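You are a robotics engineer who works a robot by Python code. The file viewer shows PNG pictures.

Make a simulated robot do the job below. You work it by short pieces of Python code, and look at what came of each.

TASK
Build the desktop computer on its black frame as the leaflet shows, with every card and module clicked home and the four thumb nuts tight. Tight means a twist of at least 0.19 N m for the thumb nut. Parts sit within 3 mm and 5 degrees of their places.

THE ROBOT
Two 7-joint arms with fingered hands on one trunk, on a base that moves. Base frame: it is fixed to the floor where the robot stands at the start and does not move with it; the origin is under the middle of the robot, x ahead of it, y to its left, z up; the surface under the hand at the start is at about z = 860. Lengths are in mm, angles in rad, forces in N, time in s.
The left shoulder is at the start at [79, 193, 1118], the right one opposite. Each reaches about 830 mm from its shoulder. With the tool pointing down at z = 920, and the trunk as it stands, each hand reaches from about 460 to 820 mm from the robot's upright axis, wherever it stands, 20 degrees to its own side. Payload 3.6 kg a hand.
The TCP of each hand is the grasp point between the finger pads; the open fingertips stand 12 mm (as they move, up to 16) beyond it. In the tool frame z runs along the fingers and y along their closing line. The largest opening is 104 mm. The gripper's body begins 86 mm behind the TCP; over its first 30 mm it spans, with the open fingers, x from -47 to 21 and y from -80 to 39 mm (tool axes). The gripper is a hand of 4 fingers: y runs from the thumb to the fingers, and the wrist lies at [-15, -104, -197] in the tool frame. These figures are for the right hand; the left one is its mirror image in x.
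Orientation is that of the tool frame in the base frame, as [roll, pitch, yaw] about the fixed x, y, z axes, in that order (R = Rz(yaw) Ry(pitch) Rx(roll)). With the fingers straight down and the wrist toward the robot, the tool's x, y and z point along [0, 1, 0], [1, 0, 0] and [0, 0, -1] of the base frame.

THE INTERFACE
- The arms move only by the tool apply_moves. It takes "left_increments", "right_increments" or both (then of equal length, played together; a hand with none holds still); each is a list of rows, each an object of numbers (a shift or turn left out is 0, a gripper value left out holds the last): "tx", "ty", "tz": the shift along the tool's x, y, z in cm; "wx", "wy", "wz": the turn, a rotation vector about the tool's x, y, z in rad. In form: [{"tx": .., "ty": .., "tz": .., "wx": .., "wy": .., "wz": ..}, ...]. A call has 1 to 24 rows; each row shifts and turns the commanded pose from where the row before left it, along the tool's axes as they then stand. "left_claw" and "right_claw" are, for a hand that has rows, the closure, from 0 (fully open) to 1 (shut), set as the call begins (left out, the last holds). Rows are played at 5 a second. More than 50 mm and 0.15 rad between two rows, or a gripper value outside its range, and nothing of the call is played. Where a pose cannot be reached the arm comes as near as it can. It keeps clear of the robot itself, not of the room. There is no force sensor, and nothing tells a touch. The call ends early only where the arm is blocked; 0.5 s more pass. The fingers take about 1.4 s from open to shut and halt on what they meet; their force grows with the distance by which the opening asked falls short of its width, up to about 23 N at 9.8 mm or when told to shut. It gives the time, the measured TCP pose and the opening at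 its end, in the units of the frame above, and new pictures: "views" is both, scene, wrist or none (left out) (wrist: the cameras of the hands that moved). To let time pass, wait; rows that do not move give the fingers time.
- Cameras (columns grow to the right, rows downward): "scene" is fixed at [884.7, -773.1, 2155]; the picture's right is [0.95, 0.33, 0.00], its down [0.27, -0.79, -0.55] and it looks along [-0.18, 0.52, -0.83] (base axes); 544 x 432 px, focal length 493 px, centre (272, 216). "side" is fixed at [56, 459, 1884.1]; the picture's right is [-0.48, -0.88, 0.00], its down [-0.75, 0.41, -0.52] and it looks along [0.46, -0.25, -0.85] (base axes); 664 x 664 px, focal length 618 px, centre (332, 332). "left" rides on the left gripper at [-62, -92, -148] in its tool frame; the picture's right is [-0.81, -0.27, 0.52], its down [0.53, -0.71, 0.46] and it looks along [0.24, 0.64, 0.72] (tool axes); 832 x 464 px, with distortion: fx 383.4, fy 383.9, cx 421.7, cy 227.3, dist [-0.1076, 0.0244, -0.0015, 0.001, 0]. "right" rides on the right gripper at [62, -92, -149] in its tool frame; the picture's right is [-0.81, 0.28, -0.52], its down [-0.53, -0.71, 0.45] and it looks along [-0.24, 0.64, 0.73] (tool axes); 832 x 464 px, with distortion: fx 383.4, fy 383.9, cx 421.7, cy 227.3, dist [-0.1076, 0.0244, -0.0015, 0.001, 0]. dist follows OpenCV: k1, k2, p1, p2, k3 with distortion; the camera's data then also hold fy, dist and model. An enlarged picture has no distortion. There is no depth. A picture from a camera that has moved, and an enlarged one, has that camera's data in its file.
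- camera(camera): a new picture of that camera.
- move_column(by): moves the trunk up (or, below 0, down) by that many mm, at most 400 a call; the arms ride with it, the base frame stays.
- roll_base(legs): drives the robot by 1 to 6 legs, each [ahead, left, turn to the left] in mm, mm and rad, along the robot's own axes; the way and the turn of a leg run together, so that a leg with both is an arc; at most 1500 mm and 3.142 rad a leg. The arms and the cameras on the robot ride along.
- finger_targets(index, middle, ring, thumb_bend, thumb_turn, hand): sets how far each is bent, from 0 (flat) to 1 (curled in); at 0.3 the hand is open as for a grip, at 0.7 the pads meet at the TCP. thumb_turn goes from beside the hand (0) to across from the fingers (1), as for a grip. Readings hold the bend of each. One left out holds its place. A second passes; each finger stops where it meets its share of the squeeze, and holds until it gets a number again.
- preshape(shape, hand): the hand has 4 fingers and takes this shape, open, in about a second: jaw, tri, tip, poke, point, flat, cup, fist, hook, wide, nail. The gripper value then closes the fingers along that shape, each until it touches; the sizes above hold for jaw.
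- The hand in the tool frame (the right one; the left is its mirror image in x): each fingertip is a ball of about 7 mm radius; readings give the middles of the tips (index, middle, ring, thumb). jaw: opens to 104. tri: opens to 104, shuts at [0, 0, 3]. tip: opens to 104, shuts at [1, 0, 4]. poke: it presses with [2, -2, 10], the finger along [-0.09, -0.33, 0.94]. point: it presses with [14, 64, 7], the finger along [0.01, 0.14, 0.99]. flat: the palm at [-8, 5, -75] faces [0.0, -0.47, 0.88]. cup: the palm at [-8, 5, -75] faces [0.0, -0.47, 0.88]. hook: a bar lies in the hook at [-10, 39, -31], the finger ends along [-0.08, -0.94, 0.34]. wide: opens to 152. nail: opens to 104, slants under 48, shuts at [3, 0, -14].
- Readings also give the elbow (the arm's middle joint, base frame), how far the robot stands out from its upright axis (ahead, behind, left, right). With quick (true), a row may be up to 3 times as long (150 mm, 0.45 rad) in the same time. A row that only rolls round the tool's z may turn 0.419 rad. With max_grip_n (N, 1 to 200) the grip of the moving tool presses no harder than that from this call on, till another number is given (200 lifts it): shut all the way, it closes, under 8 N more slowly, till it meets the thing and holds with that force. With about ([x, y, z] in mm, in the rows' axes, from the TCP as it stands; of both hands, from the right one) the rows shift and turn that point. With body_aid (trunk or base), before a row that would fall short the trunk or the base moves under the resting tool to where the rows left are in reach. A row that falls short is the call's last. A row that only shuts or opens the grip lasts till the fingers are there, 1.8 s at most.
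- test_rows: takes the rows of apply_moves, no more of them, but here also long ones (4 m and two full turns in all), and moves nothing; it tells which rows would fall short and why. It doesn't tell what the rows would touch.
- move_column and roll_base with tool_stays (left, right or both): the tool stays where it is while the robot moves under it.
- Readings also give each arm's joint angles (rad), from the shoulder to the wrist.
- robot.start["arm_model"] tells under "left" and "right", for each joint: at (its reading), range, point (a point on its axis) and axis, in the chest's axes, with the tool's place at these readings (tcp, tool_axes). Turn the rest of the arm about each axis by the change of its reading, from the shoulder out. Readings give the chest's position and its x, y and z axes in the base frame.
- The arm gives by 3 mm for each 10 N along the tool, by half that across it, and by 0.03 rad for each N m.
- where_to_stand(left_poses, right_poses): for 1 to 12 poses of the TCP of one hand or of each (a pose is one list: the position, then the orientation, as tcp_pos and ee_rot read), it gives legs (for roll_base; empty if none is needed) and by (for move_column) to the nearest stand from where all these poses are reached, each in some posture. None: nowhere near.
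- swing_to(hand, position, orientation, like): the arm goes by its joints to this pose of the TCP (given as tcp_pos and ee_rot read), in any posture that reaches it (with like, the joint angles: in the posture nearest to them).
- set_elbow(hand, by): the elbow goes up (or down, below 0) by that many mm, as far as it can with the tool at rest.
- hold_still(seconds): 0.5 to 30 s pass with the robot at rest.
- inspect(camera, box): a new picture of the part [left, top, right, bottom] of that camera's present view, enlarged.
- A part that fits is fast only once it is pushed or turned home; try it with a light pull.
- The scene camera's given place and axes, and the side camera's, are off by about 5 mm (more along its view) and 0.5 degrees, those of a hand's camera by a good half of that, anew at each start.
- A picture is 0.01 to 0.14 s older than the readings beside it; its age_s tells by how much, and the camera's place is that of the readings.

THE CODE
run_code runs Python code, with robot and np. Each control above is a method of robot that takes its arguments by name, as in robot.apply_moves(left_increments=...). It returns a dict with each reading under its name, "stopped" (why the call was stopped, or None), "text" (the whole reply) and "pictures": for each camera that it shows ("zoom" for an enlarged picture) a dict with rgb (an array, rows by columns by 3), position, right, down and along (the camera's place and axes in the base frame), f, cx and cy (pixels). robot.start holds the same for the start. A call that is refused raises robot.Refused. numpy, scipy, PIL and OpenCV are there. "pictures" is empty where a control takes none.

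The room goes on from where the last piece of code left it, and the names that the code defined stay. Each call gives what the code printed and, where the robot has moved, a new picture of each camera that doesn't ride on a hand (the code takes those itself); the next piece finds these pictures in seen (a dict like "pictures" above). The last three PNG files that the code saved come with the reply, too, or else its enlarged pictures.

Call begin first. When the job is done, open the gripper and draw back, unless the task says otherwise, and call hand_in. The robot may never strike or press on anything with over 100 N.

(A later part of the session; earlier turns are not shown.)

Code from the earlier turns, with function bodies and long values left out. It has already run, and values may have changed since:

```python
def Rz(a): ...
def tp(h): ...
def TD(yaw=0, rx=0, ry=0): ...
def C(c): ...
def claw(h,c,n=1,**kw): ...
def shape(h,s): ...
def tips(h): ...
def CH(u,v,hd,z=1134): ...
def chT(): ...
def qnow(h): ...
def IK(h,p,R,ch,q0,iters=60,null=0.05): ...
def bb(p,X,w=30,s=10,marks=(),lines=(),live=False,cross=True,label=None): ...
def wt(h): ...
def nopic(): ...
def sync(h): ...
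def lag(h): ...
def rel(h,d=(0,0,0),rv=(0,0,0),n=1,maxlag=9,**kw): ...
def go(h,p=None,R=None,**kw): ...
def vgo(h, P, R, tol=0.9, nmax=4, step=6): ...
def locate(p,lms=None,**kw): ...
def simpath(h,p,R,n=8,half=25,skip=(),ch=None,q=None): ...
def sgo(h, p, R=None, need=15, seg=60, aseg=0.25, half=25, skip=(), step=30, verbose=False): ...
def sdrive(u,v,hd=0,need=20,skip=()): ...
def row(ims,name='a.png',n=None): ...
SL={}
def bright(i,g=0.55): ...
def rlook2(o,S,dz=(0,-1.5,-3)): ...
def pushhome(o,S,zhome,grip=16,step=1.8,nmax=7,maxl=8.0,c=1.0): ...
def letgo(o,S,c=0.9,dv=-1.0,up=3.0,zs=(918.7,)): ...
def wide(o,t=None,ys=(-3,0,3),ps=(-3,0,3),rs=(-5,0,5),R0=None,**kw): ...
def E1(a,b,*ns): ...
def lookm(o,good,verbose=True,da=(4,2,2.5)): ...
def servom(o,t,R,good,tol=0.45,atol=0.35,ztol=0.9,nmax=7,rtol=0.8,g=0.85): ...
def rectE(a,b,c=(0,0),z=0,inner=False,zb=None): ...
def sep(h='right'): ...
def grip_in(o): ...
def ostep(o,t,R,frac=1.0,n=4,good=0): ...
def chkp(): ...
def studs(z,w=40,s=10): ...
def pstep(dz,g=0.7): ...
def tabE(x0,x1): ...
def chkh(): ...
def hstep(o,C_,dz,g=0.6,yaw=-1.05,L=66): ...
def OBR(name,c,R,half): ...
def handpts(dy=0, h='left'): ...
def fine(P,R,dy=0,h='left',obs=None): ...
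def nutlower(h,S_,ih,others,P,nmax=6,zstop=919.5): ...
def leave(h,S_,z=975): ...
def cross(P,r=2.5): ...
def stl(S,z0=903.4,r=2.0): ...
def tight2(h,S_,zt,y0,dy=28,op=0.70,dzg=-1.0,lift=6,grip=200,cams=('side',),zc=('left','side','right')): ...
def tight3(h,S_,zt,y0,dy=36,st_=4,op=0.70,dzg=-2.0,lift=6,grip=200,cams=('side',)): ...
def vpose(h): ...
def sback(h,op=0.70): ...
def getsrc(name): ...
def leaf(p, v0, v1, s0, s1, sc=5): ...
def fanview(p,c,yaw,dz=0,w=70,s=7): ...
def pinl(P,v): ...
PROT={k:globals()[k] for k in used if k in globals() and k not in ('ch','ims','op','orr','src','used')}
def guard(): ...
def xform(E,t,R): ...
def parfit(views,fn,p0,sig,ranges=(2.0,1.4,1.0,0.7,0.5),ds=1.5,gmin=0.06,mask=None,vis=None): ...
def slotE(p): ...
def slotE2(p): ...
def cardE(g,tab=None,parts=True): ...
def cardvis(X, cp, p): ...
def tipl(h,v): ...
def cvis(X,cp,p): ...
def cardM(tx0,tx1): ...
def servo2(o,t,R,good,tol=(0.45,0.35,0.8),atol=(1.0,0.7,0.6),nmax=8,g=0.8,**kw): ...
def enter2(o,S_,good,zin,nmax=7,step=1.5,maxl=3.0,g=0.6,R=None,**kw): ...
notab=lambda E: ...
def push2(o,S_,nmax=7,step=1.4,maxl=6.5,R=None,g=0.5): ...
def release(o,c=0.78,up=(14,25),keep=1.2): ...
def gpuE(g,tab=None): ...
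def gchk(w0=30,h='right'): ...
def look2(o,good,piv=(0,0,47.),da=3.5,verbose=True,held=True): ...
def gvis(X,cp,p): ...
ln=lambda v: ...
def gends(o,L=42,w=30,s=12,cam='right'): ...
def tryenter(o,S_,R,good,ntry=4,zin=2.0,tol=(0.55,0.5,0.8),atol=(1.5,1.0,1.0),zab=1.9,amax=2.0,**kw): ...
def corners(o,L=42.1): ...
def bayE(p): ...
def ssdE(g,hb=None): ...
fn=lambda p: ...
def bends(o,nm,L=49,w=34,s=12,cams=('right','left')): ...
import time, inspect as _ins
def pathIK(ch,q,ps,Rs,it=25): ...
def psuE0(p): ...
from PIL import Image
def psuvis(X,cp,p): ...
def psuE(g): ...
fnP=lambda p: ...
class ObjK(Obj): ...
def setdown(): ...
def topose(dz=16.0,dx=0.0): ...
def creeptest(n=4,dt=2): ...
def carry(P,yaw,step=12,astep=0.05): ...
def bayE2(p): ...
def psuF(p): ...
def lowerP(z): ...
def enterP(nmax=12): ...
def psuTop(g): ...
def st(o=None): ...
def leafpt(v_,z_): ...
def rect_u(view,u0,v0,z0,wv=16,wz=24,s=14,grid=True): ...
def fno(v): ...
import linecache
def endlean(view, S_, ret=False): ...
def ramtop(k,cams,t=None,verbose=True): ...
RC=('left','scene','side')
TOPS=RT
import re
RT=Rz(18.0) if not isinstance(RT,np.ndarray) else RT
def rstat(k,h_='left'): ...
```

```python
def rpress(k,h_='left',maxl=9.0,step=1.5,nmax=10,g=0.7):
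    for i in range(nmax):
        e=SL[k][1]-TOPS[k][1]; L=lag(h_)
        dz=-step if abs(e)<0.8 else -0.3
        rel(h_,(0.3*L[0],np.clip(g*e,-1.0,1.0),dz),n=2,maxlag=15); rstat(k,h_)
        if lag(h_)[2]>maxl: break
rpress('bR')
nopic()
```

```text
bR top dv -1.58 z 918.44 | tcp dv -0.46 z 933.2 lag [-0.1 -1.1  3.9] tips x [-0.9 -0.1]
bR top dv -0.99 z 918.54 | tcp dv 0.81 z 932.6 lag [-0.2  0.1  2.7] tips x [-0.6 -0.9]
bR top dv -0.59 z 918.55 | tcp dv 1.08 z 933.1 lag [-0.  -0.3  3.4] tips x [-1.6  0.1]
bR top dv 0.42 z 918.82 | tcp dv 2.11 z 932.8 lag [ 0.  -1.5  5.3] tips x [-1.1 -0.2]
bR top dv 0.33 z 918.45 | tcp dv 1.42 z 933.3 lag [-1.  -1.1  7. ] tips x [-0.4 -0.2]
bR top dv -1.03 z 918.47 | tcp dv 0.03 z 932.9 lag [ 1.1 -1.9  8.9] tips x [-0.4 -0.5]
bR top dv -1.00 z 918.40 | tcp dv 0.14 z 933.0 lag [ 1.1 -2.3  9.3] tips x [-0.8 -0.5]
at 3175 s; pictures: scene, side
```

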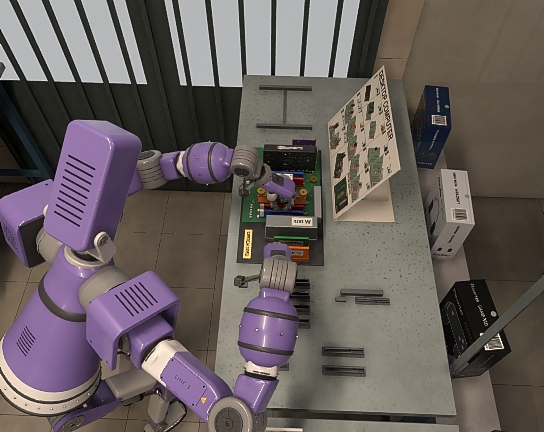

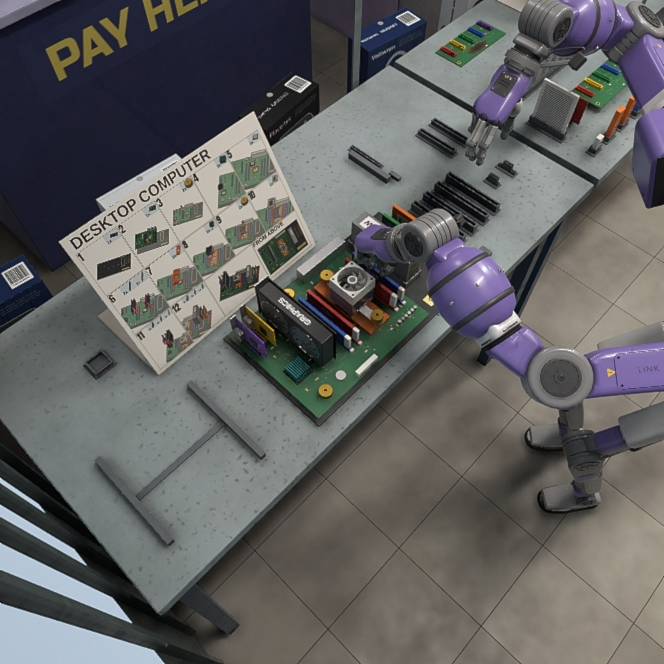

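```python
vs=C('side'); vc=C('scene'); vl=locate(C('left'))
print(wt('left').round(1), tips('left').round(1))
ims=[bright(bb(v,np.array([622,-160,940.]),100,4.2,live=True,cross=False),0.75) for v in (vs,vc)]
ims+=[bright(bb(v,np.array([624,-164,922.]),50,8.4,live=True,cross=False),0.7) for v in (vc,vl)]
row(ims,n=2)
```

```text
[[ 638.4 -165.4  930. ]
 [ 622.  -155.8  980.6]
 [ 618.7 -139.3  988.4]
 [ 612.3 -164.7  930.2]] [[ -0.8  12.2   3.8]
 [  8.4  -3.7 -47.1]
 [ 24.9  -7.1 -55. ]
 [ -0.5 -13.9   3.2]]
at 3175 s; pictures: a.png
```

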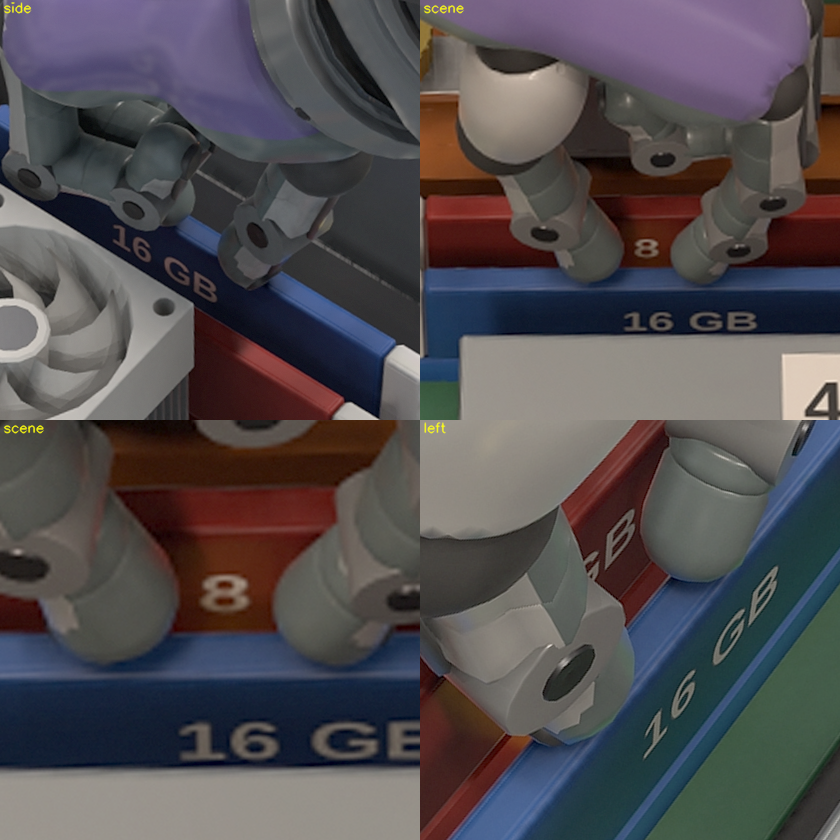

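```python
for dz in (3,3,2,2,3):
    rel('left',(0,0,dz),n=2,maxlag=15); rstat('bR')
sync('left'); rel('left',(0,0,3),n=2); rstat('bR')
nopic()
```

```text
bR top dv -0.28 z 918.54 | tcp dv 1.04 z 933.3 lag [ 0.7 -1.9  5.3] tips x [-0.8  0.3]
bR top dv -0.27 z 918.59 | tcp dv 1.29 z 933.0 lag [ 0.9 -1.5  2. ] tips x [-0.8 -0.4]
bR top dv -0.04 z 918.58 | tcp dv 1.61 z 933.3 lag [-0.  -0.9  1.8] tips x [ 0.  -0.4]
bR top dv -0.02 z 918.54 | tcp dv 1.64 z 933.7 lag [-0.  -1.   0.2] tips x [-1.3 -0.4]
bR top dv -0.06 z 918.63 | tcp dv 2.09 z 936.9 lag [-0.5 -0.7 -0.5] tips x [-0.7 -0.4]
bR top dv -0.05 z 918.62 | tcp dv 3.34 z 939.9 lag [ 0.9  1.4 -0.4] tips x [-0.7 -0.4]
at 3179 s; pictures: scene, side
```

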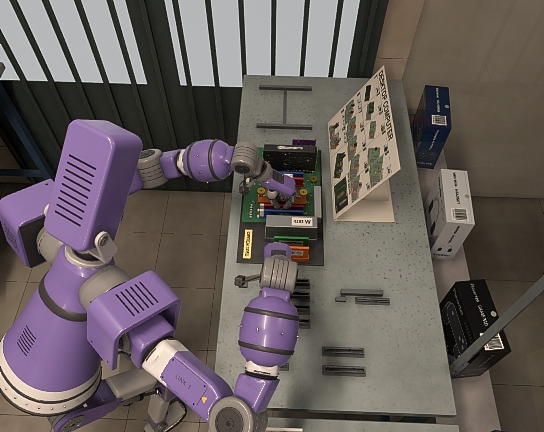

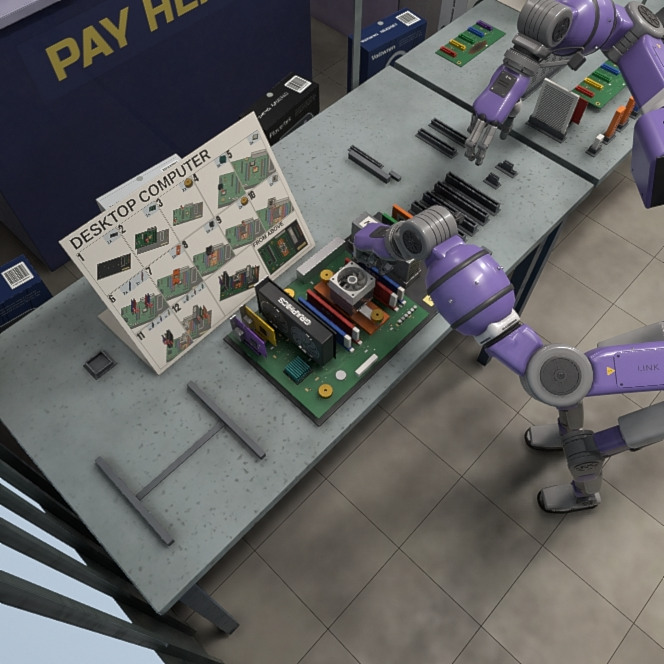

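```python
def rtouch(k,h_='left',u_=624,pre=0.6,yaw=-1):
    vgo(h_,[u_,TOPS[k][1]+0.4,935.5],TD(yaw),tol=0.6); rstat(k,h_)
    for i in range(8):
        rel(h_,(0,0,-0.9),n=1); rstat(k,h_)
        if lag(h_)[2]>pre and vpose(h_)[0][2]<933.9: break
def rdrag(k,dvs,h_='left'):
    for dv in dvs: rel(h_,(0,dv,0),n=2); rstat(k,h_)
    rel(h_,(0,0,5+max(0,lag(h_)[2])),n=2); sync(h_); print('  lifted:'); rstat(k,h_)
rtouch('bR'); rdrag('bR',(-1.0,-1.0,-0.7))
nopic()
```

```text
bR top dv 0.01 z 918.60 | tcp dv 1.55 z 934.8 lag [0. 0. 0.] tips x [-0.7 -0.4]
bR top dv -0.01 z 918.62 | tcp dv 0.98 z 934.3 lag [-0.5 -0.6  1.2] tips x [-0.7 -0.4]
bR top dv -0.04 z 918.67 | tcp dv 1.00 z 934.3 lag [-0.5 -0.5  2.1] tips x [-0.7 -0.4]
bR top dv -0.08 z 918.63 | tcp dv 1.38 z 933.3 lag [-1.2 -1.9  1.6] tips x [-0.7 -0.4]
bR top dv -0.10 z 918.67 | tcp dv -0.25 z 933.8 lag [1.2 0.1 1.2] tips x [-0.7 -0.4]
bR top dv -0.14 z 918.65 | tcp dv -1.29 z 933.4 lag [-0.2 -0.   1. ] tips x [-0.7 -0.4]
bR top dv -0.09 z 918.68 | tcp dv -2.14 z 933.2 lag [-0.4 -1.3  1.4] tips x [-0.7 -0.4]
  lifted:
bR top dv -0.48 z 919.25 | tcp dv -1.82 z 938.7 lag [0. 0. 0.] tips x [-0.7 -0.4]
at 3190 s; pictures: scene, side
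```

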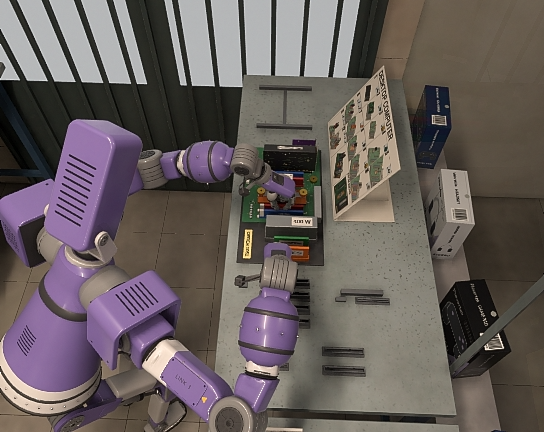

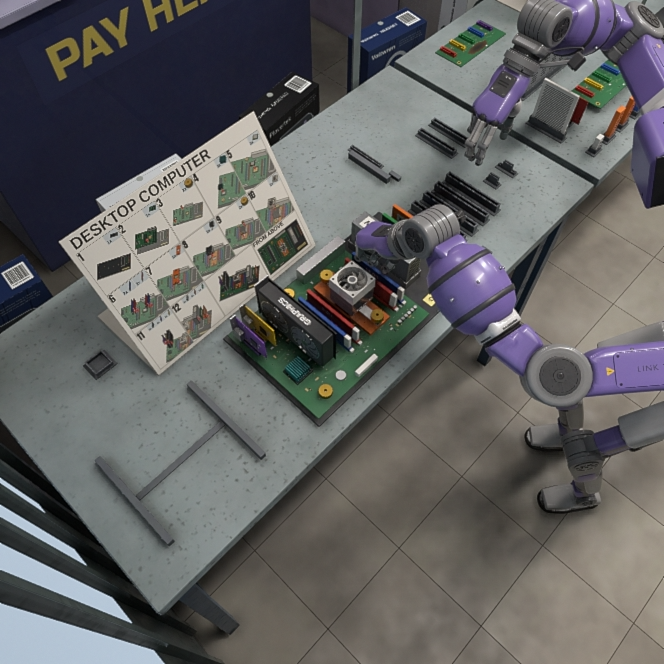

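```python
TOPS['bR']=np.array([626.2,SL['bR'][1],918.6]); rstat('bR')
vgo('left',[624,SL['bR'][1]+0.8,935.0],TD(-1),tol=0.6); rstat('bR')
for i in range(6):
    rel('left',(0,0,-1.2),n=1); rstat('bR'); print('     ',tips('left')[[0,3]].ravel().round(1))
    if lag('left')[2]>2.3: break
rdrag('bR',(-1.0,-1.0))
nopic()
```

```text
bR top dv -0.47 z 919.25 | tcp dv -1.82 z 938.7 lag [0. 0. 0.] tips x [-0.7 -0.4]
bR top dv -0.05 z 918.69 | tcp dv 0.60 z 935.2 lag [0. 0. 0.] tips x [-0.7 -0.4]
bR top dv -0.03 z 918.64 | tcp dv 1.06 z 935.3 lag [-0.3  0.3  1.1] tips x [-0.7 -0.4]
      [ -0.7  12.5   3.7  -0.4 -14.1   3.6]
bR top dv -0.05 z 918.66 | tcp dv 1.02 z 934.2 lag [ 0.1  0.8 -0.4] tips x [-0.7 -0.4]
      [ -0.7  12.5   3.7  -0.4 -14.1   3.6]
bR top dv -0.08 z 918.59 | tcp dv 1.03 z 933.0 lag [-0.   1.6 -0.3] tips x [-0.7 -0.4]
      [ -0.7  12.5   3.7  -0.4 -14.1   3.6]
bR top dv -0.08 z 918.56 | tcp dv 1.00 z 932.9 lag [-0.   1.5  0.8] tips x [-0.7 -0.2]
      [ -0.7  12.5   3.7  -0.2 -12.8   2.6]
bR top dv -0.09 z 918.58 | tcp dv 1.00 z 932.8 lag [-0.   1.5  2. ] tips x [-0.7 -0.2]
      [ -0.7  12.5   3.7  -0.2 -12.8   2.6]
bR top dv -0.47 z 918.53 | tcp dv 0.56 z 933.3 lag [1.3 1.8 2.9] tips x [-0.8  0.1]
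      [ -0.8  10.7   3.7   0.1 -12.4   3.5]
bR top dv -1.82 z 918.41 | tcp dv -0.95 z 932.3 lag [-0.6  0.1  2.8] tips x [-0.4 -0.4]
bR top dv -2.14 z 918.40 | tcp dv -1.40 z 932.5 lag [-0.8  0.6  3. ] tips x [-0.4  0.6]
  lifted:
bR top dv -2.14 z 918.45 | tcp dv -1.54 z 936.4 lag [0. 0. 0.] tips x [ 0.1 -0.3]
at 3197 s; pictures: scene, side
```

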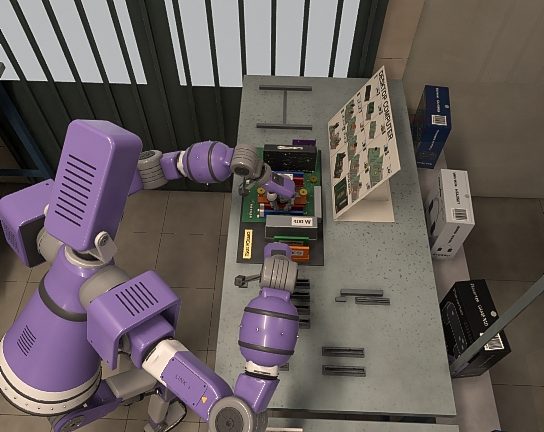

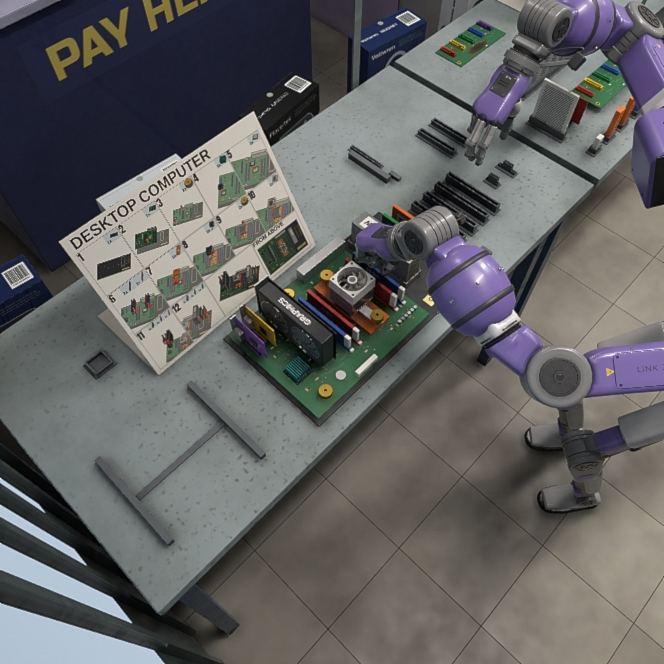

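```python
def rpress(k,h_='left',maxl=9.0,step=1.5,nmax=10,g=0.7,tol=0.7):
    for i in range(nmax):
        e=SL[k][1]-TOPS[k][1]; L=lag(h_)
        dz=-step if abs(e)<tol else -0.1
        rel(h_,(0.2*L[0],np.clip(g*e,-1.0,1.0),dz),n=2,maxlag=maxl+6); rstat(k,h_)
        if lag(h_)[2]>maxl and abs(SL[k][1]-TOPS[k][1])<tol: break
        if lag(h_)[2]>maxl+2: break
vgo('left',[624,TOPS['bR'][1]+0.2,935.0],TD(-1),tol=0.5); rstat('bR')
rel('left',(0,0,-4.0),n=2); rstat('bR')
rpress('bR',maxl=13.0,step=2.0,nmax=16)
print(tips('left')[[0,3]].ravel().round(1))
nopic()
```

```text
bR top dv -2.19 z 918.42 | tcp dv -1.90 z 935.3 lag [0. 0. 0.] tips x [-1.3  1.9]
bR top dv -2.24 z 918.38 | tcp dv -1.81 z 932.8 lag [ 0.  -0.9  2. ] tips x [-1.2  1.9]
bR top dv -1.77 z 918.38 | tcp dv -1.03 z 932.8 lag [ 0.3 -1.   1.8] tips x [-1.2 -0.1]
bR top dv -0.40 z 918.68 | tcp dv 0.54 z 933.2 lag [ 0.3 -2.3  2. ] tips x [-0.7 -0.5]
bR top dv 0.04 z 918.61 | tcp dv 0.72 z 933.0 lag [ 0.6 -2.3  4. ] tips x [-0.4 -0.5]
bR top dv -0.14 z 918.50 | tcp dv 0.48 z 932.9 lag [ 1.9 -1.9  6.2] tips x [-0.4 -0.5]
bR top dv -0.43 z 918.54 | tcp dv 0.37 z 932.9 lag [ 1.8 -2.   8.1] tips x [-0.4  0.1]
bR top dv -0.48 z 918.53 | tcp dv 0.41 z 932.4 lag [ 1.2 -2.2 10. ] tips x [-0.4  0. ]
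bR top dv -0.53 z 918.50 | tcp dv 0.68 z 932.9 lag [ 0.6 -2.4 12.2] tips x [-0.4  0. ]
bR top dv -0.35 z 918.56 | tcp dv 0.90 z 932.6 lag [ 0.9 -2.5 13.8] tips x [-0.4  0. ]
[ -0.4  12.1   4.    0.  -12.9   3.3]
at 3206 s; pictures: scene, side
```

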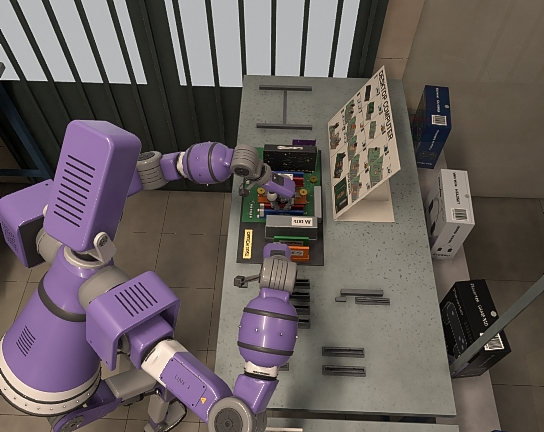

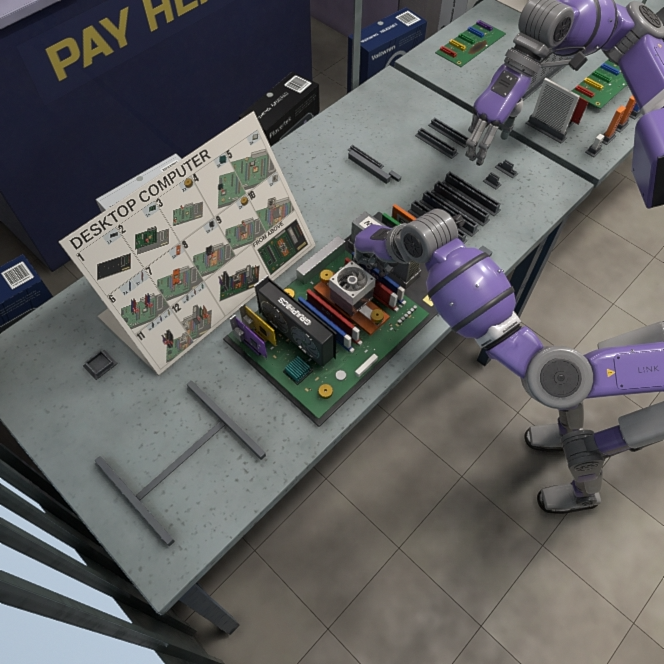

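```python
for dz in (4,4,3):
    e=SL['bR'][1]-TOPS['bR'][1]; rel('left',(0,np.clip(0.6*e,-.6,.6),dz),n=2,maxlag=20); rstat('bR')
for dv in (0.8,0.8,0.8):
    rel('left',(0,dv,0),n=2); rstat('bR')
    if abs(TOPS['bR'][1]-SL['bR'][1])>1.0: break
rdrag('bR',())
nopic()
```

```text
bR top dv 0.09 z 918.61 | tcp dv 1.41 z 932.6 lag [-1.6 -2.   9.3] tips x [-0.4  0. ]
bR top dv 0.49 z 918.63 | tcp dv 1.72 z 932.8 lag [-0.7 -1.8  5.6] tips x [-0.4  0. ]
bR top dv 1.11 z 918.90 | tcp dv 2.46 z 933.1 lag [0.2 0.3 2.4] tips x [-0.4  0. ]
bR top dv 1.60 z 918.83 | tcp dv 2.78 z 933.1 lag [ 0.2 -0.3  2.4] tips x [-0.4  1.6]
  lifted:
bR top dv 1.89 z 919.02 | tcp dv 3.12 z 937.0 lag [0. 0. 0.] tips x [-0.5 -0.3]
at 3210 s; pictures: scene, side
```

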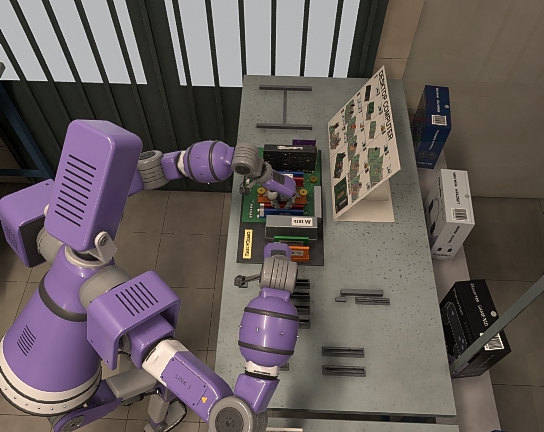

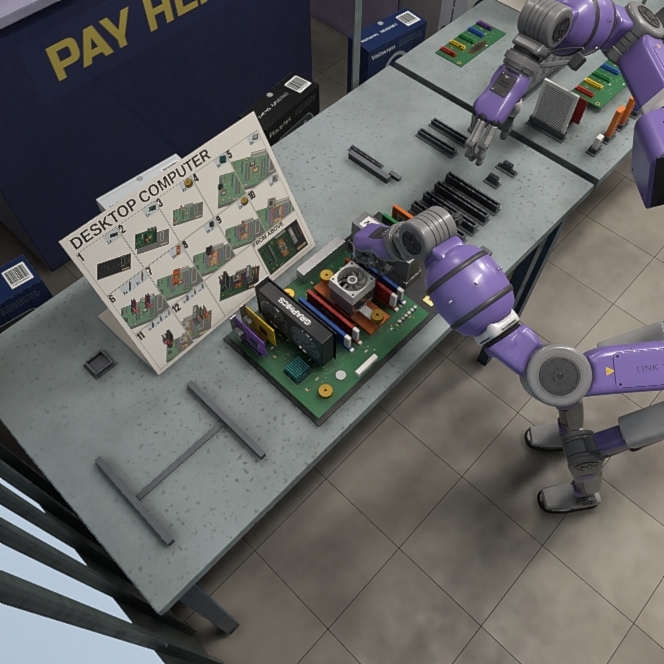

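```python
rel('left',(0,0,25),n=3); sync('left')
go('left',np.array([624,-164,1005.]),TD(-1),step=20)
out,q_=simpath('left',np.array([626,-38.4,1005.]),TD(-1)); print([(round(o[0]),o[1],round(o[3]),round(o[4],2)) for o in out],q_.round(2))
out,q_=simpath('left',np.array([626,-38.4,933.]),TD(-1),q=q_); print([(round(o[0]),o[1],round(o[3]),round(o[4],2)) for o in out],q_.round(2))
print(sgo('left',[626,-38.4,1005],TD(-1),need=5))
vgo('left',[626,-38.4,975.],TD(-1),tol=1.0,step=10)
vs=C('side'); vc=C('scene'); vl=locate(C('left'))
row([bright(bb(v,np.array([622,-30,965.]),130,2.9,live=True,cross=False),0.75) for v in (vs,vc,vl)])
```

```text
[(44, 'hsink', 0, np.float64(0.47)), (38, 'hsink', 0, np.float64(0.48)), (37, 'hsink', 0, np.float64(0.48)), (37, 'hsink', 0, np.float64(0.48)), (37, 'hsink', 0, np.float64(0.47)), (37, 'hsink', 0, np.float64(0.46)), (37, 'hsink', 0, np.float64(0.44)), (41, 'hsink', 0, np.float64(0.41))] [ 2.1   0.01 -0.96  0.56  1.24 -1.25 -0.34]
[(33, 'hsink', 0, np.float64(0.42)), (25, 'hsink', 0, np.float64(0.43)), (18, 'hsink', 0, np.float64(0.43)), (12, 'hsink', 0, np.float64(0.44)), (10, 'hsink', 0, np.float64(0.44)), (10, 'hsink', 0, np.float64(0.45)), (9, 'hsink', 0, np.float64(0.45)), (9, 'hsink', 0, np.float64(0.45))] [ 1.96  0.05 -1.    0.65  1.22 -1.15 -0.33]
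(40, 'hsink', 27)
at 3216 s; pictures: scene, side, a.png
```

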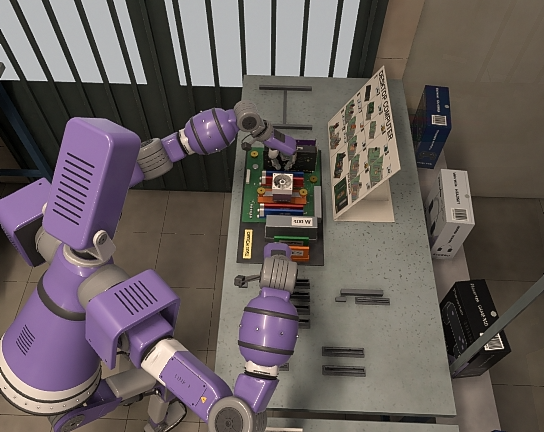

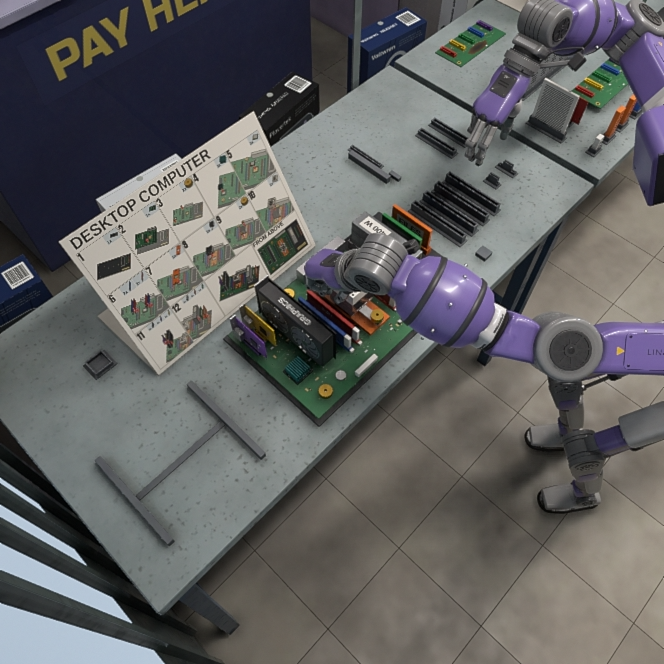

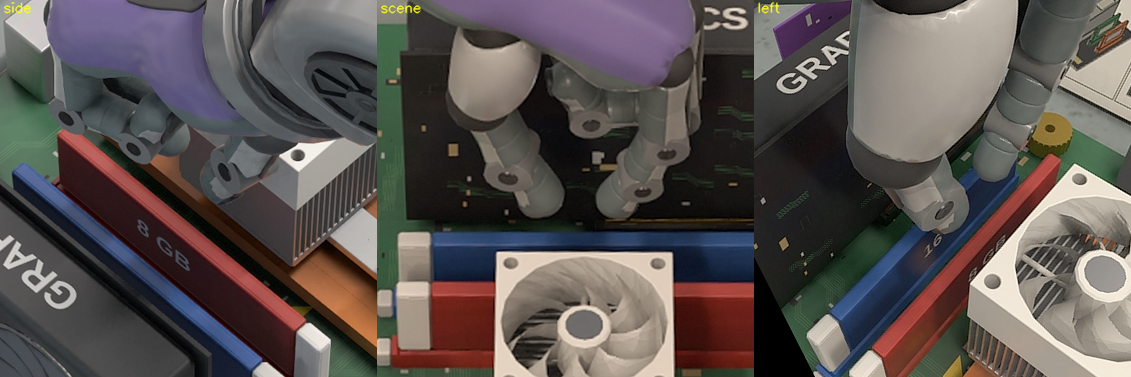

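```python
TOPS['rL']=np.array([628.2,SL['rL'][1],918.7])
go('left',np.array([626,-38.2,950.]),TD(-1),step=8); rstat('rL')
vgo('left',[626,TOPS['rL'][1]+0.6,935.5],TD(-1),tol=0.6); rstat('rL')
tp0=tips('left')[[0,3]].copy()
for i in range(6):
    rel('left',(0,0,-1.2),n=1); rstat('rL'); dd=np.abs(tips('left')[[0,3]]-tp0).max(); print('     ',tips('left')[[0,3]].ravel().round(1))
    if lag('left')[2]>1.6 and dd>0.4: break
for dv in (0.8,0.8,0.8):
    rel('left',(0,dv,0),n=2); rstat('rL')
    if abs(TOPS['rL'][1]-SL['rL'][1])>0.9: break
rdrag('rL',())
nopic()
```

```text
rL top dv 0.18 z 918.99 | tcp dv -0.00 z 949.0 lag [0. 0. 0.] tips x [-0.5 -0.3]
rL top dv 0.29 z 919.00 | tcp dv 1.15 z 936.2 lag [0. 0. 0.] tips x [-0.5 -0.3]
rL top dv 0.22 z 919.01 | tcp dv 1.14 z 934.9 lag [-0.4  0.8  0. ] tips x [-0.5 -0.3]
      [ -0.5  11.6   3.6  -0.3 -14.4   2.5]
rL top dv 0.20 z 919.03 | tcp dv 1.29 z 933.7 lag [1.3 1.4 1. ] tips x [-0.5 -0.3]
      [ -0.5  11.6   3.6  -0.3 -14.4   2.5]
rL top dv 0.17 z 918.99 | tcp dv 1.26 z 933.3 lag [1.4 1.3 1.8] tips x [-0.5 -0.3]
      [ -0.5  11.6   3.6  -0.3 -14.4   2.5]
rL top dv 0.15 z 918.97 | tcp dv 1.23 z 933.1 lag [1.5 1.4 2.9] tips x [-0.5 -0.3]
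      [ -0.5  11.6   3.6  -0.3 -14.4   2.5]
rL top dv 0.11 z 919.02 | tcp dv 1.25 z 933.0 lag [0.7 0.5 3. ] tips x [-0.5 -0.3]
      [ -0.5  11.6   3.6  -0.3 -14.4   2.5]
rL top dv -0.66 z 919.26 | tcp dv 1.00 z 932.6 lag [ 0.5 -0.2  4.1] tips x [-0.5 -0.1]
      [ -0.5  11.6   3.6  -0.1 -12.4   1.7]
rL top dv -0.90 z 919.27 | tcp dv 1.20 z 931.4 lag [-1.2 -0.3  4.2] tips x [-1.2 -1.1]
rL top dv 0.06 z 918.89 | tcp dv 2.11 z 931.7 lag [-1.4 -0.6  5.5] tips x [-1.5 -0.3]
rL top dv 0.27 z 918.79 | tcp dv 2.46 z 932.0 lag [ 0.9 -0.6  3.3] tips x [-1.5 -1.2]
  lifted:
rL top dv 0.34 z 918.95 | tcp dv 2.37 z 937.1 lag [0. 0. 0.] tips x [-0.3  0.1]
at 3226 s; pictures: scene, side
```

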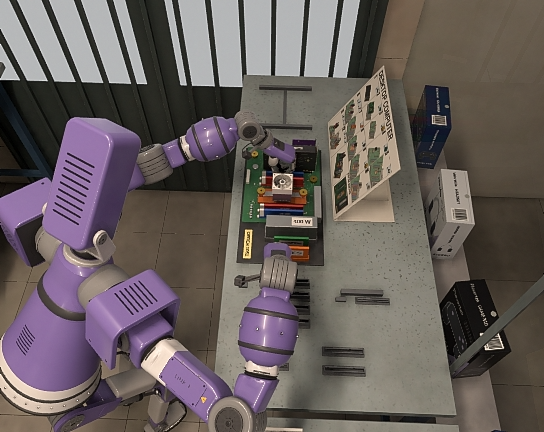

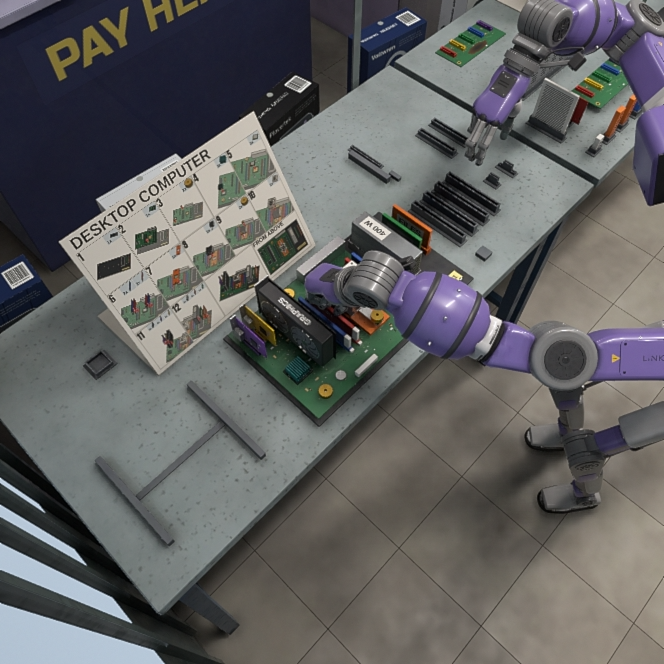

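```python
rel('left',(0,0,30),n=3); sync('left'); go('left',np.array([626,-38.4,1005.]),TD(-1),step=20)
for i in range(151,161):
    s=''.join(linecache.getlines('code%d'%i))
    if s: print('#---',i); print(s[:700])
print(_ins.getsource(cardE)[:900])
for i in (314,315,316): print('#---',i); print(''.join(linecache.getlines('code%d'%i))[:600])
nopic()
```

```text
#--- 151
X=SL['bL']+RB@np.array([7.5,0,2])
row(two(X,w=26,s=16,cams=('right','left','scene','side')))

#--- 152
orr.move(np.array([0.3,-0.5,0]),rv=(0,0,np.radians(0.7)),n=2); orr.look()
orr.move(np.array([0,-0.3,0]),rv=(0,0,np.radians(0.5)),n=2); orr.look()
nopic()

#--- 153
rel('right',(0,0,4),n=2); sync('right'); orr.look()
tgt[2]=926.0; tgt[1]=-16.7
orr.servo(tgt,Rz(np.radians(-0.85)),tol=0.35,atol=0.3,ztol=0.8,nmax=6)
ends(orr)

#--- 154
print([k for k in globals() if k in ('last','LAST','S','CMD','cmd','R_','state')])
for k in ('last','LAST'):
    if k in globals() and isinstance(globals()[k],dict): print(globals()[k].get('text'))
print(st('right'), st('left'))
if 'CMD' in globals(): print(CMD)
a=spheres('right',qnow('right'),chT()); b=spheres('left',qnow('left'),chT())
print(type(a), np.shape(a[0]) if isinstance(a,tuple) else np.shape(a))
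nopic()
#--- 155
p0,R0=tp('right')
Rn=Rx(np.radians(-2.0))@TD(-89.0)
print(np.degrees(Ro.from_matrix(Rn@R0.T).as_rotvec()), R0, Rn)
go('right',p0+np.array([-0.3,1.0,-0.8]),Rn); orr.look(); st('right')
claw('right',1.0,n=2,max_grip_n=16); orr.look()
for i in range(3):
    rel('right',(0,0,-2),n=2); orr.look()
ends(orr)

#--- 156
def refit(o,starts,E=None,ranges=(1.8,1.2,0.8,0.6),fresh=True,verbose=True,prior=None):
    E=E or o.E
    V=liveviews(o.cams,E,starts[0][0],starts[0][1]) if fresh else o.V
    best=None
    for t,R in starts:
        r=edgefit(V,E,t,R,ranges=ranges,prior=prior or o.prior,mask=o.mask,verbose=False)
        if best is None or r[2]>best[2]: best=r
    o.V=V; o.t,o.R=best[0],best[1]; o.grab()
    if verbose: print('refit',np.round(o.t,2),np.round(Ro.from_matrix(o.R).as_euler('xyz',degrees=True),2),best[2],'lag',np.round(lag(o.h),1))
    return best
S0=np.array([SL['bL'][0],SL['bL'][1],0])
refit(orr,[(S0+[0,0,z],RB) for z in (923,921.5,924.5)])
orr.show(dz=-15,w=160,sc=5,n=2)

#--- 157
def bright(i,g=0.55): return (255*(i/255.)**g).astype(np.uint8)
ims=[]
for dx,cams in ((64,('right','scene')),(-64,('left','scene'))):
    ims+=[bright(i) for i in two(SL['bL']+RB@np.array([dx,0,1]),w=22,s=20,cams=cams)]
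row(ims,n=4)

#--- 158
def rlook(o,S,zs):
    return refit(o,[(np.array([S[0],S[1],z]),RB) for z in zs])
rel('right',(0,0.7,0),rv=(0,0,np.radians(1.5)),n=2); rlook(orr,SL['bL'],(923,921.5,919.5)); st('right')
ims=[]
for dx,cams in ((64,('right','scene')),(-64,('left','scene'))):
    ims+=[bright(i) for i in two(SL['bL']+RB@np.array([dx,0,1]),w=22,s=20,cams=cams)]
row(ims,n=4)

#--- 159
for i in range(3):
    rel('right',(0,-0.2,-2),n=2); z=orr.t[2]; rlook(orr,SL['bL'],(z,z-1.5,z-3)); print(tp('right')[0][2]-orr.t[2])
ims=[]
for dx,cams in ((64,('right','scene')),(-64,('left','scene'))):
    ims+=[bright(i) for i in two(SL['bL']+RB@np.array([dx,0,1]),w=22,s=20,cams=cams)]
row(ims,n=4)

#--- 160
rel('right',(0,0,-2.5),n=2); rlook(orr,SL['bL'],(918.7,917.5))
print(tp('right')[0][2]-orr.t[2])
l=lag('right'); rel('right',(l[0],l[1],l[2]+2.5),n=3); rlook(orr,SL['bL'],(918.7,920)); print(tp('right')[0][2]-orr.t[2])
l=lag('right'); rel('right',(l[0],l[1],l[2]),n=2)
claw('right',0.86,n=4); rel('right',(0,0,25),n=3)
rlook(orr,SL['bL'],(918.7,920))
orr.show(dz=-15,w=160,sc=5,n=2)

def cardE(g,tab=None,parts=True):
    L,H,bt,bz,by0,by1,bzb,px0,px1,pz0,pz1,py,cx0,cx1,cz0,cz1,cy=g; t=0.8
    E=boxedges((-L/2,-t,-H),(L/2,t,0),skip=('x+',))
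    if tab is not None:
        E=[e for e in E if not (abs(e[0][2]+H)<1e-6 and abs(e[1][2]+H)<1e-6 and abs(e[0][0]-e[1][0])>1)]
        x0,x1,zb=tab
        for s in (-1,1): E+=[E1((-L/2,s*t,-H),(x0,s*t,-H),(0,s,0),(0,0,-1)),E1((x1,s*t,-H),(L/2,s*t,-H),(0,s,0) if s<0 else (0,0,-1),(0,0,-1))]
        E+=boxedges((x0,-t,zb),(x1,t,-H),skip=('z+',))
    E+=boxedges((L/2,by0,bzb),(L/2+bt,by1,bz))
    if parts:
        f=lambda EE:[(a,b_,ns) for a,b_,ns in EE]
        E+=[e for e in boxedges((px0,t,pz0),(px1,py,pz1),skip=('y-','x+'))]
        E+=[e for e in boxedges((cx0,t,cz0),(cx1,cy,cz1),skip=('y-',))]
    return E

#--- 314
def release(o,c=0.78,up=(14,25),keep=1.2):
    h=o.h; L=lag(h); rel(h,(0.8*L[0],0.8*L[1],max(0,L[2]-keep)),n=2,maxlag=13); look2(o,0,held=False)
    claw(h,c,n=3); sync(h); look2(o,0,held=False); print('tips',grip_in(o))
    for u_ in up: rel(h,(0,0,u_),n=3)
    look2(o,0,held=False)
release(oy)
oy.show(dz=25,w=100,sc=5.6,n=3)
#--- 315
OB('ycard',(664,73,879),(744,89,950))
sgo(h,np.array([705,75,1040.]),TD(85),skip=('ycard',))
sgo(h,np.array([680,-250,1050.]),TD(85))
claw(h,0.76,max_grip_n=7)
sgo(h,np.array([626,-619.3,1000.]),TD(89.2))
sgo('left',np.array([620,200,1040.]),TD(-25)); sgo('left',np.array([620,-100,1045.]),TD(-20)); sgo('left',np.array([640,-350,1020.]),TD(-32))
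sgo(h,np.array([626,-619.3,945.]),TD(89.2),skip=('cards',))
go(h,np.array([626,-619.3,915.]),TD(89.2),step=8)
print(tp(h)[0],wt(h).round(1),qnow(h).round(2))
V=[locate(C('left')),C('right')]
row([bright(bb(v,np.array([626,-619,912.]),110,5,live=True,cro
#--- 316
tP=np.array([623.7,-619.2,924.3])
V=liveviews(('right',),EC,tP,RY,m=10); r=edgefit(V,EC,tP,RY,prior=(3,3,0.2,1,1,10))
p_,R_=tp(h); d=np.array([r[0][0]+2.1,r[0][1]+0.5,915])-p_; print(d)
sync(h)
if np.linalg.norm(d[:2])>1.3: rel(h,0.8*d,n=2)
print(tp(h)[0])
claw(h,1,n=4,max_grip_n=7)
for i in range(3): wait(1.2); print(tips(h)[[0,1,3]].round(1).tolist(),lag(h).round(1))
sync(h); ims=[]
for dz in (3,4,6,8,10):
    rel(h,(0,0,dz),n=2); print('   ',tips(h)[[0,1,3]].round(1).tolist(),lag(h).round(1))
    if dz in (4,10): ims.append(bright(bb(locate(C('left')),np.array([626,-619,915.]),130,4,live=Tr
at 3228 s; pictures: scene, side
```

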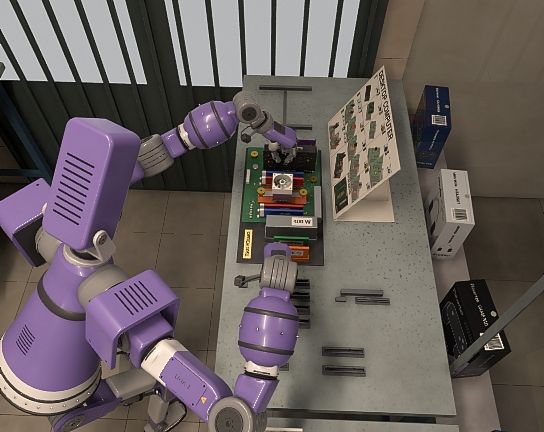

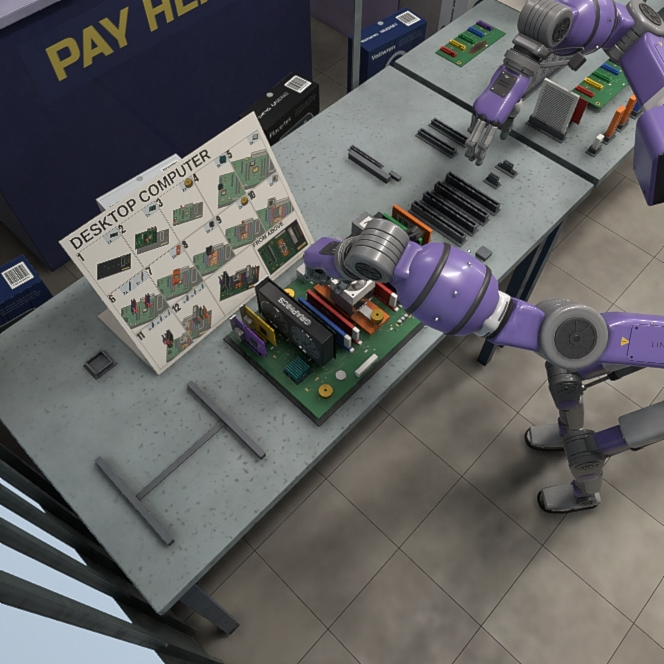

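```python
print(sgo('left',[520,-60,1030],TD(-1),need=10)); print(sgo('left',[430,-110,1030],TD(5)))
PP=np.array([565,-164.3,918.])
for st_ in (None,(130,-470,50),(120,-480,55),(140,-450,48),(110,-500,56)):
    ch=chT() if st_ is None else CH(*st_,1133)
    q_,e,m,_=IK('right',PP+[0,0,80],TD(89),ch,qnow('right'),50); q2,e2,m2,_=IK('right',PP,TD(89),ch,q_,30); print(st_,round(e,1),round(m,2),round(e2,1),round(m2,2),q2.round(2))
vl=locate(C('left'))
print({k:round(endlean(vl,SL[k]),2) for k in SL})
Image.fromarray(vl['rgb']).save('a.png')
```

```text
(60, 'hsink', 27)
(99, 'hsink', 27)
None 0.0 0.09 0.0 0.08 [-0.76  2.49  1.18  1.69  1.56 -0.7   0.31]
(130, -470, 50) 0.0 0.35 0.0 0.34 [-0.49  2.23  0.88  2.06  1.42 -0.61  0.53]
(120, -480, 55) 0.0 0.44 0.0 0.43 [-0.39  2.14  0.75  2.06  1.44 -0.6   0.5 ]
(140, -450, 48) 0.0 0.35 0.0 0.34 [-0.48  2.23  0.88  2.12  1.38 -0.62  0.57]
(110, -500, 56) 0.0 0.42 0.0 0.41 [-0.43  2.16  0.79  1.99  1.49 -0.6   0.44]
{'bL': np.float64(-6.0), 'rL': np.float64(-5.8), 'rR': np.float64(-3.4), 'bR': np.float64(2.7)}
at 3231 s; pictures: scene, side, a.png
```

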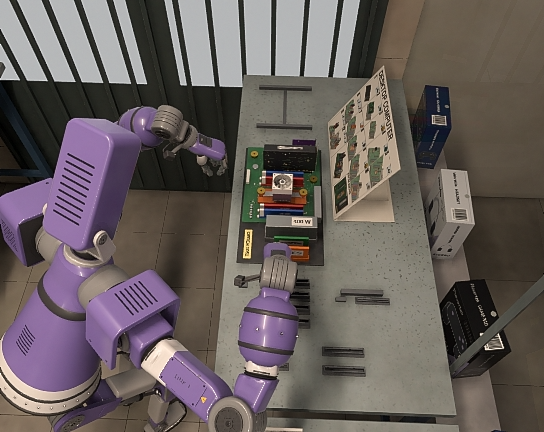

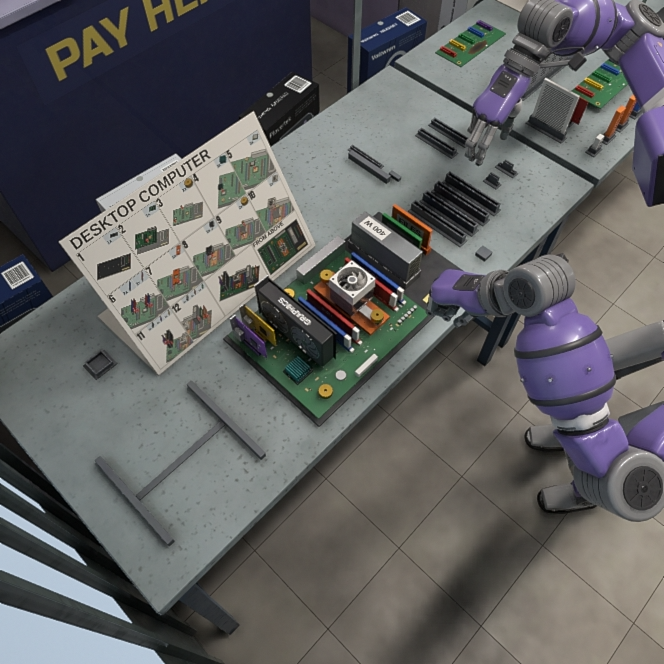

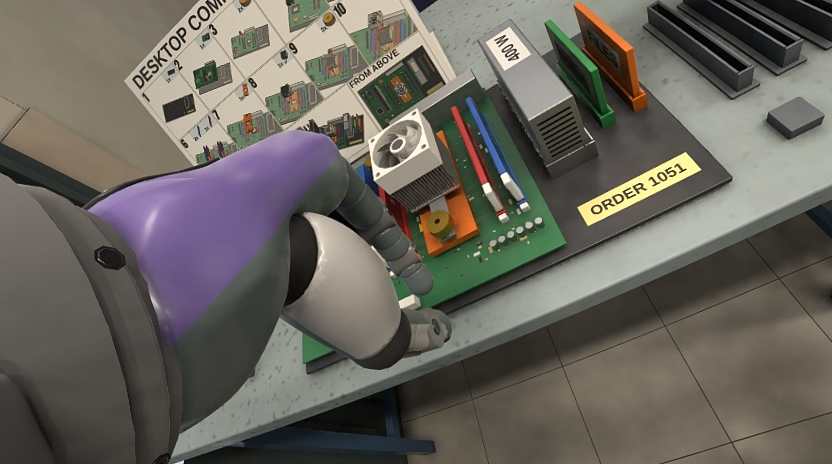

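```python
r=sdrive(120,-490,53)
print(sgo('left',[430,-110,1030],TD(5)))
shape('right','tip'); claw('right',0.85,n=6,max_grip_n=2); sync('right'); print(tips('right').round(1))
print(sgo('right',[575,-280,1030],TD(89)))
print(sgo('right',[565,-166,1000],TD(89),need=8), qnow('right').round(2))
vgo('right',[565,-167.5,955.],TD(89),tol=0.8,step=10)
vs=C('side'); vl=locate(C('left')); vr=locate(C('right'))
row([bright(bb(v,np.array([567,-164,940.]),120,3.1,live=True,cross=False),0.75) for v in (vs,vl,vr)])
```

```text
base (array([ 121.154, -487.919]), np.float64(53.562428611839835)) None
(95, 'hsink', 27)
[[  0.4  14.6   4. ]
 [ -9.4  -4.1 -46.9]
 [-25.1  -7.2 -55.8]
 [ -0.5 -16.1   2.8]]
(77, 'parts', 27)
(34, 'hsink', 27) [-0.2   2.25  0.78  1.96  1.81 -0.69  0.3 ]
at 3245 s; pictures: scene, side, a.png
```

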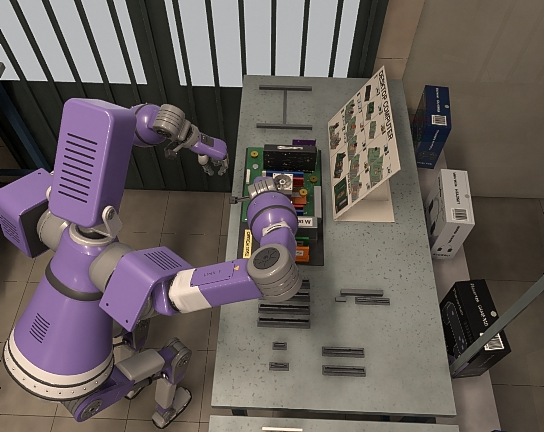

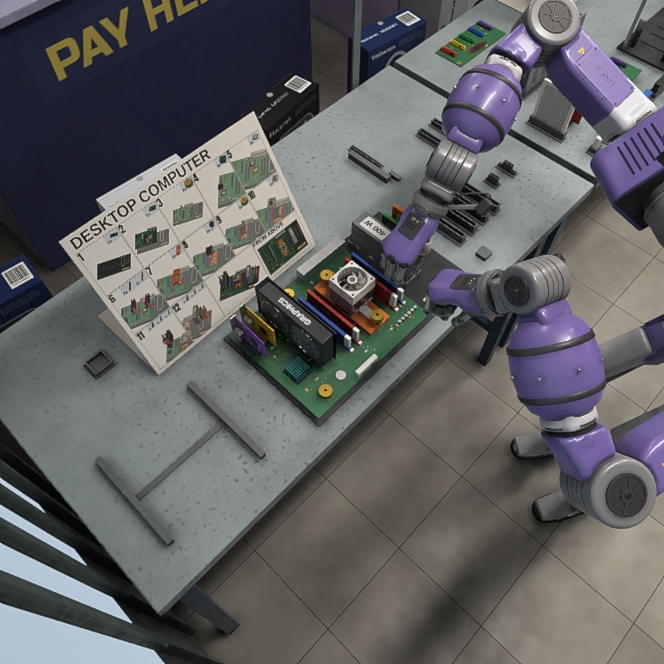

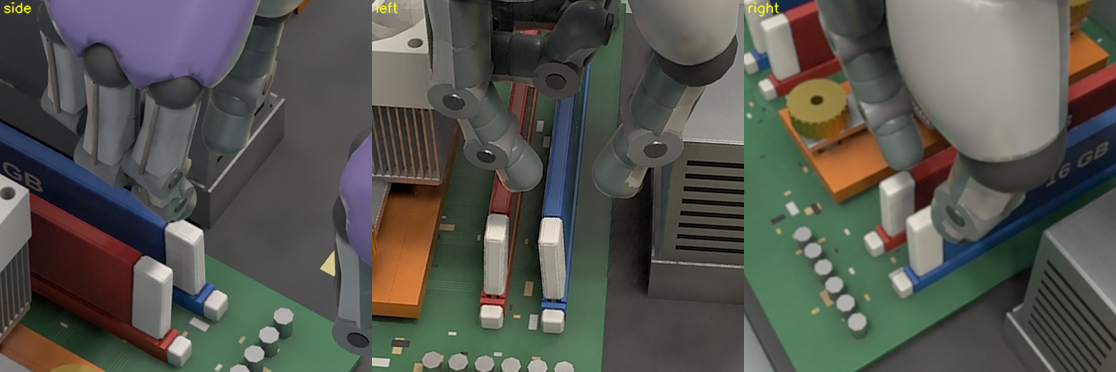

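```python
def wend(view,k,ret=False):
    # top of the white end block in an end-on picture
    u0=SL[k][0]-66.4; v0=SL[k][1]+1.07
    return rect_u(view,u0,v0,900,wv=11,wz=24,s=10)[0]
vgo('right',[565.5,-167.2,935.],TD(89),tol=0.6,step=6); print(vpose('right')[0].round(1))
for i in range(8):
    P_=vpose('right')[0]
    if P_[2]<919.3: break
    rel('right',(np.clip(0.5*(565.5-P_[0]),-.6,.6),np.clip(0.5*(-167.2-P_[1]),-.6,.6),-min(2.5 if P_[2]<931 else 4,P_[2]-918.5)),n=2)
    vl=locate(C('left')); print(vpose('right')[0].round(1),lag('right').round(1),tips('right')[[0,3]].ravel().round(1),round(endlean(vl,SL['rR']),1),round(endlean(vl,SL['bR']),1))
    if lag('right')[2]>3: break
vs=C('side'); vl=locate(C('left')); vr=locate(C('right'))
row([bright(bb(v,np.array([567,-164,915.]),90,4.1,live=True,cross=False),0.75) for v in (vs,vl,vr)])
```

```text
[ 565.2 -167.4  935.4]
[ 565.2 -167.5  931.7] [0.7 0.6 1.7] [  0.4  14.6   4.   -0.5 -16.1   2.8] -3.4 2.6
[ 565.9 -167.4  928.3] [-0.   0.   1.4] [  1.2  14.    4.3  -0.5 -16.1   2.8] -3.4 2.6
[ 565.7 -168.   925.7] [1.1 0.6 1.6] [ -1.1  14.1   4.   -0.5 -16.1   2.8] -0.0 1.6
[ 565.6 -167.2  923.4] [0.5 0.1 0.8] [ -0.7  14.8   3.6  -0.5 -16.1   2.8] 2.5 1.6
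[ 565.6 -167.4  920.4] [ 0.4 -0.2  0.6] [ -0.7  14.8   3.6  -0.5 -16.1   2.8] 4.3 1.5
[ 565.4 -167.4  920.2] [ 0.2 -0.4  2.4] [ -0.7  14.8   3.6  -0.5 -16.1   2.8] 4.9 1.5
[ 565.3 -166.8  918.1] [0.2 0.1 4.6] [ -0.7  14.8   3.6  -0.5 -16.1   2.8] 6.0 1.5
at 3253 s; pictures: scene, side, a.png
```

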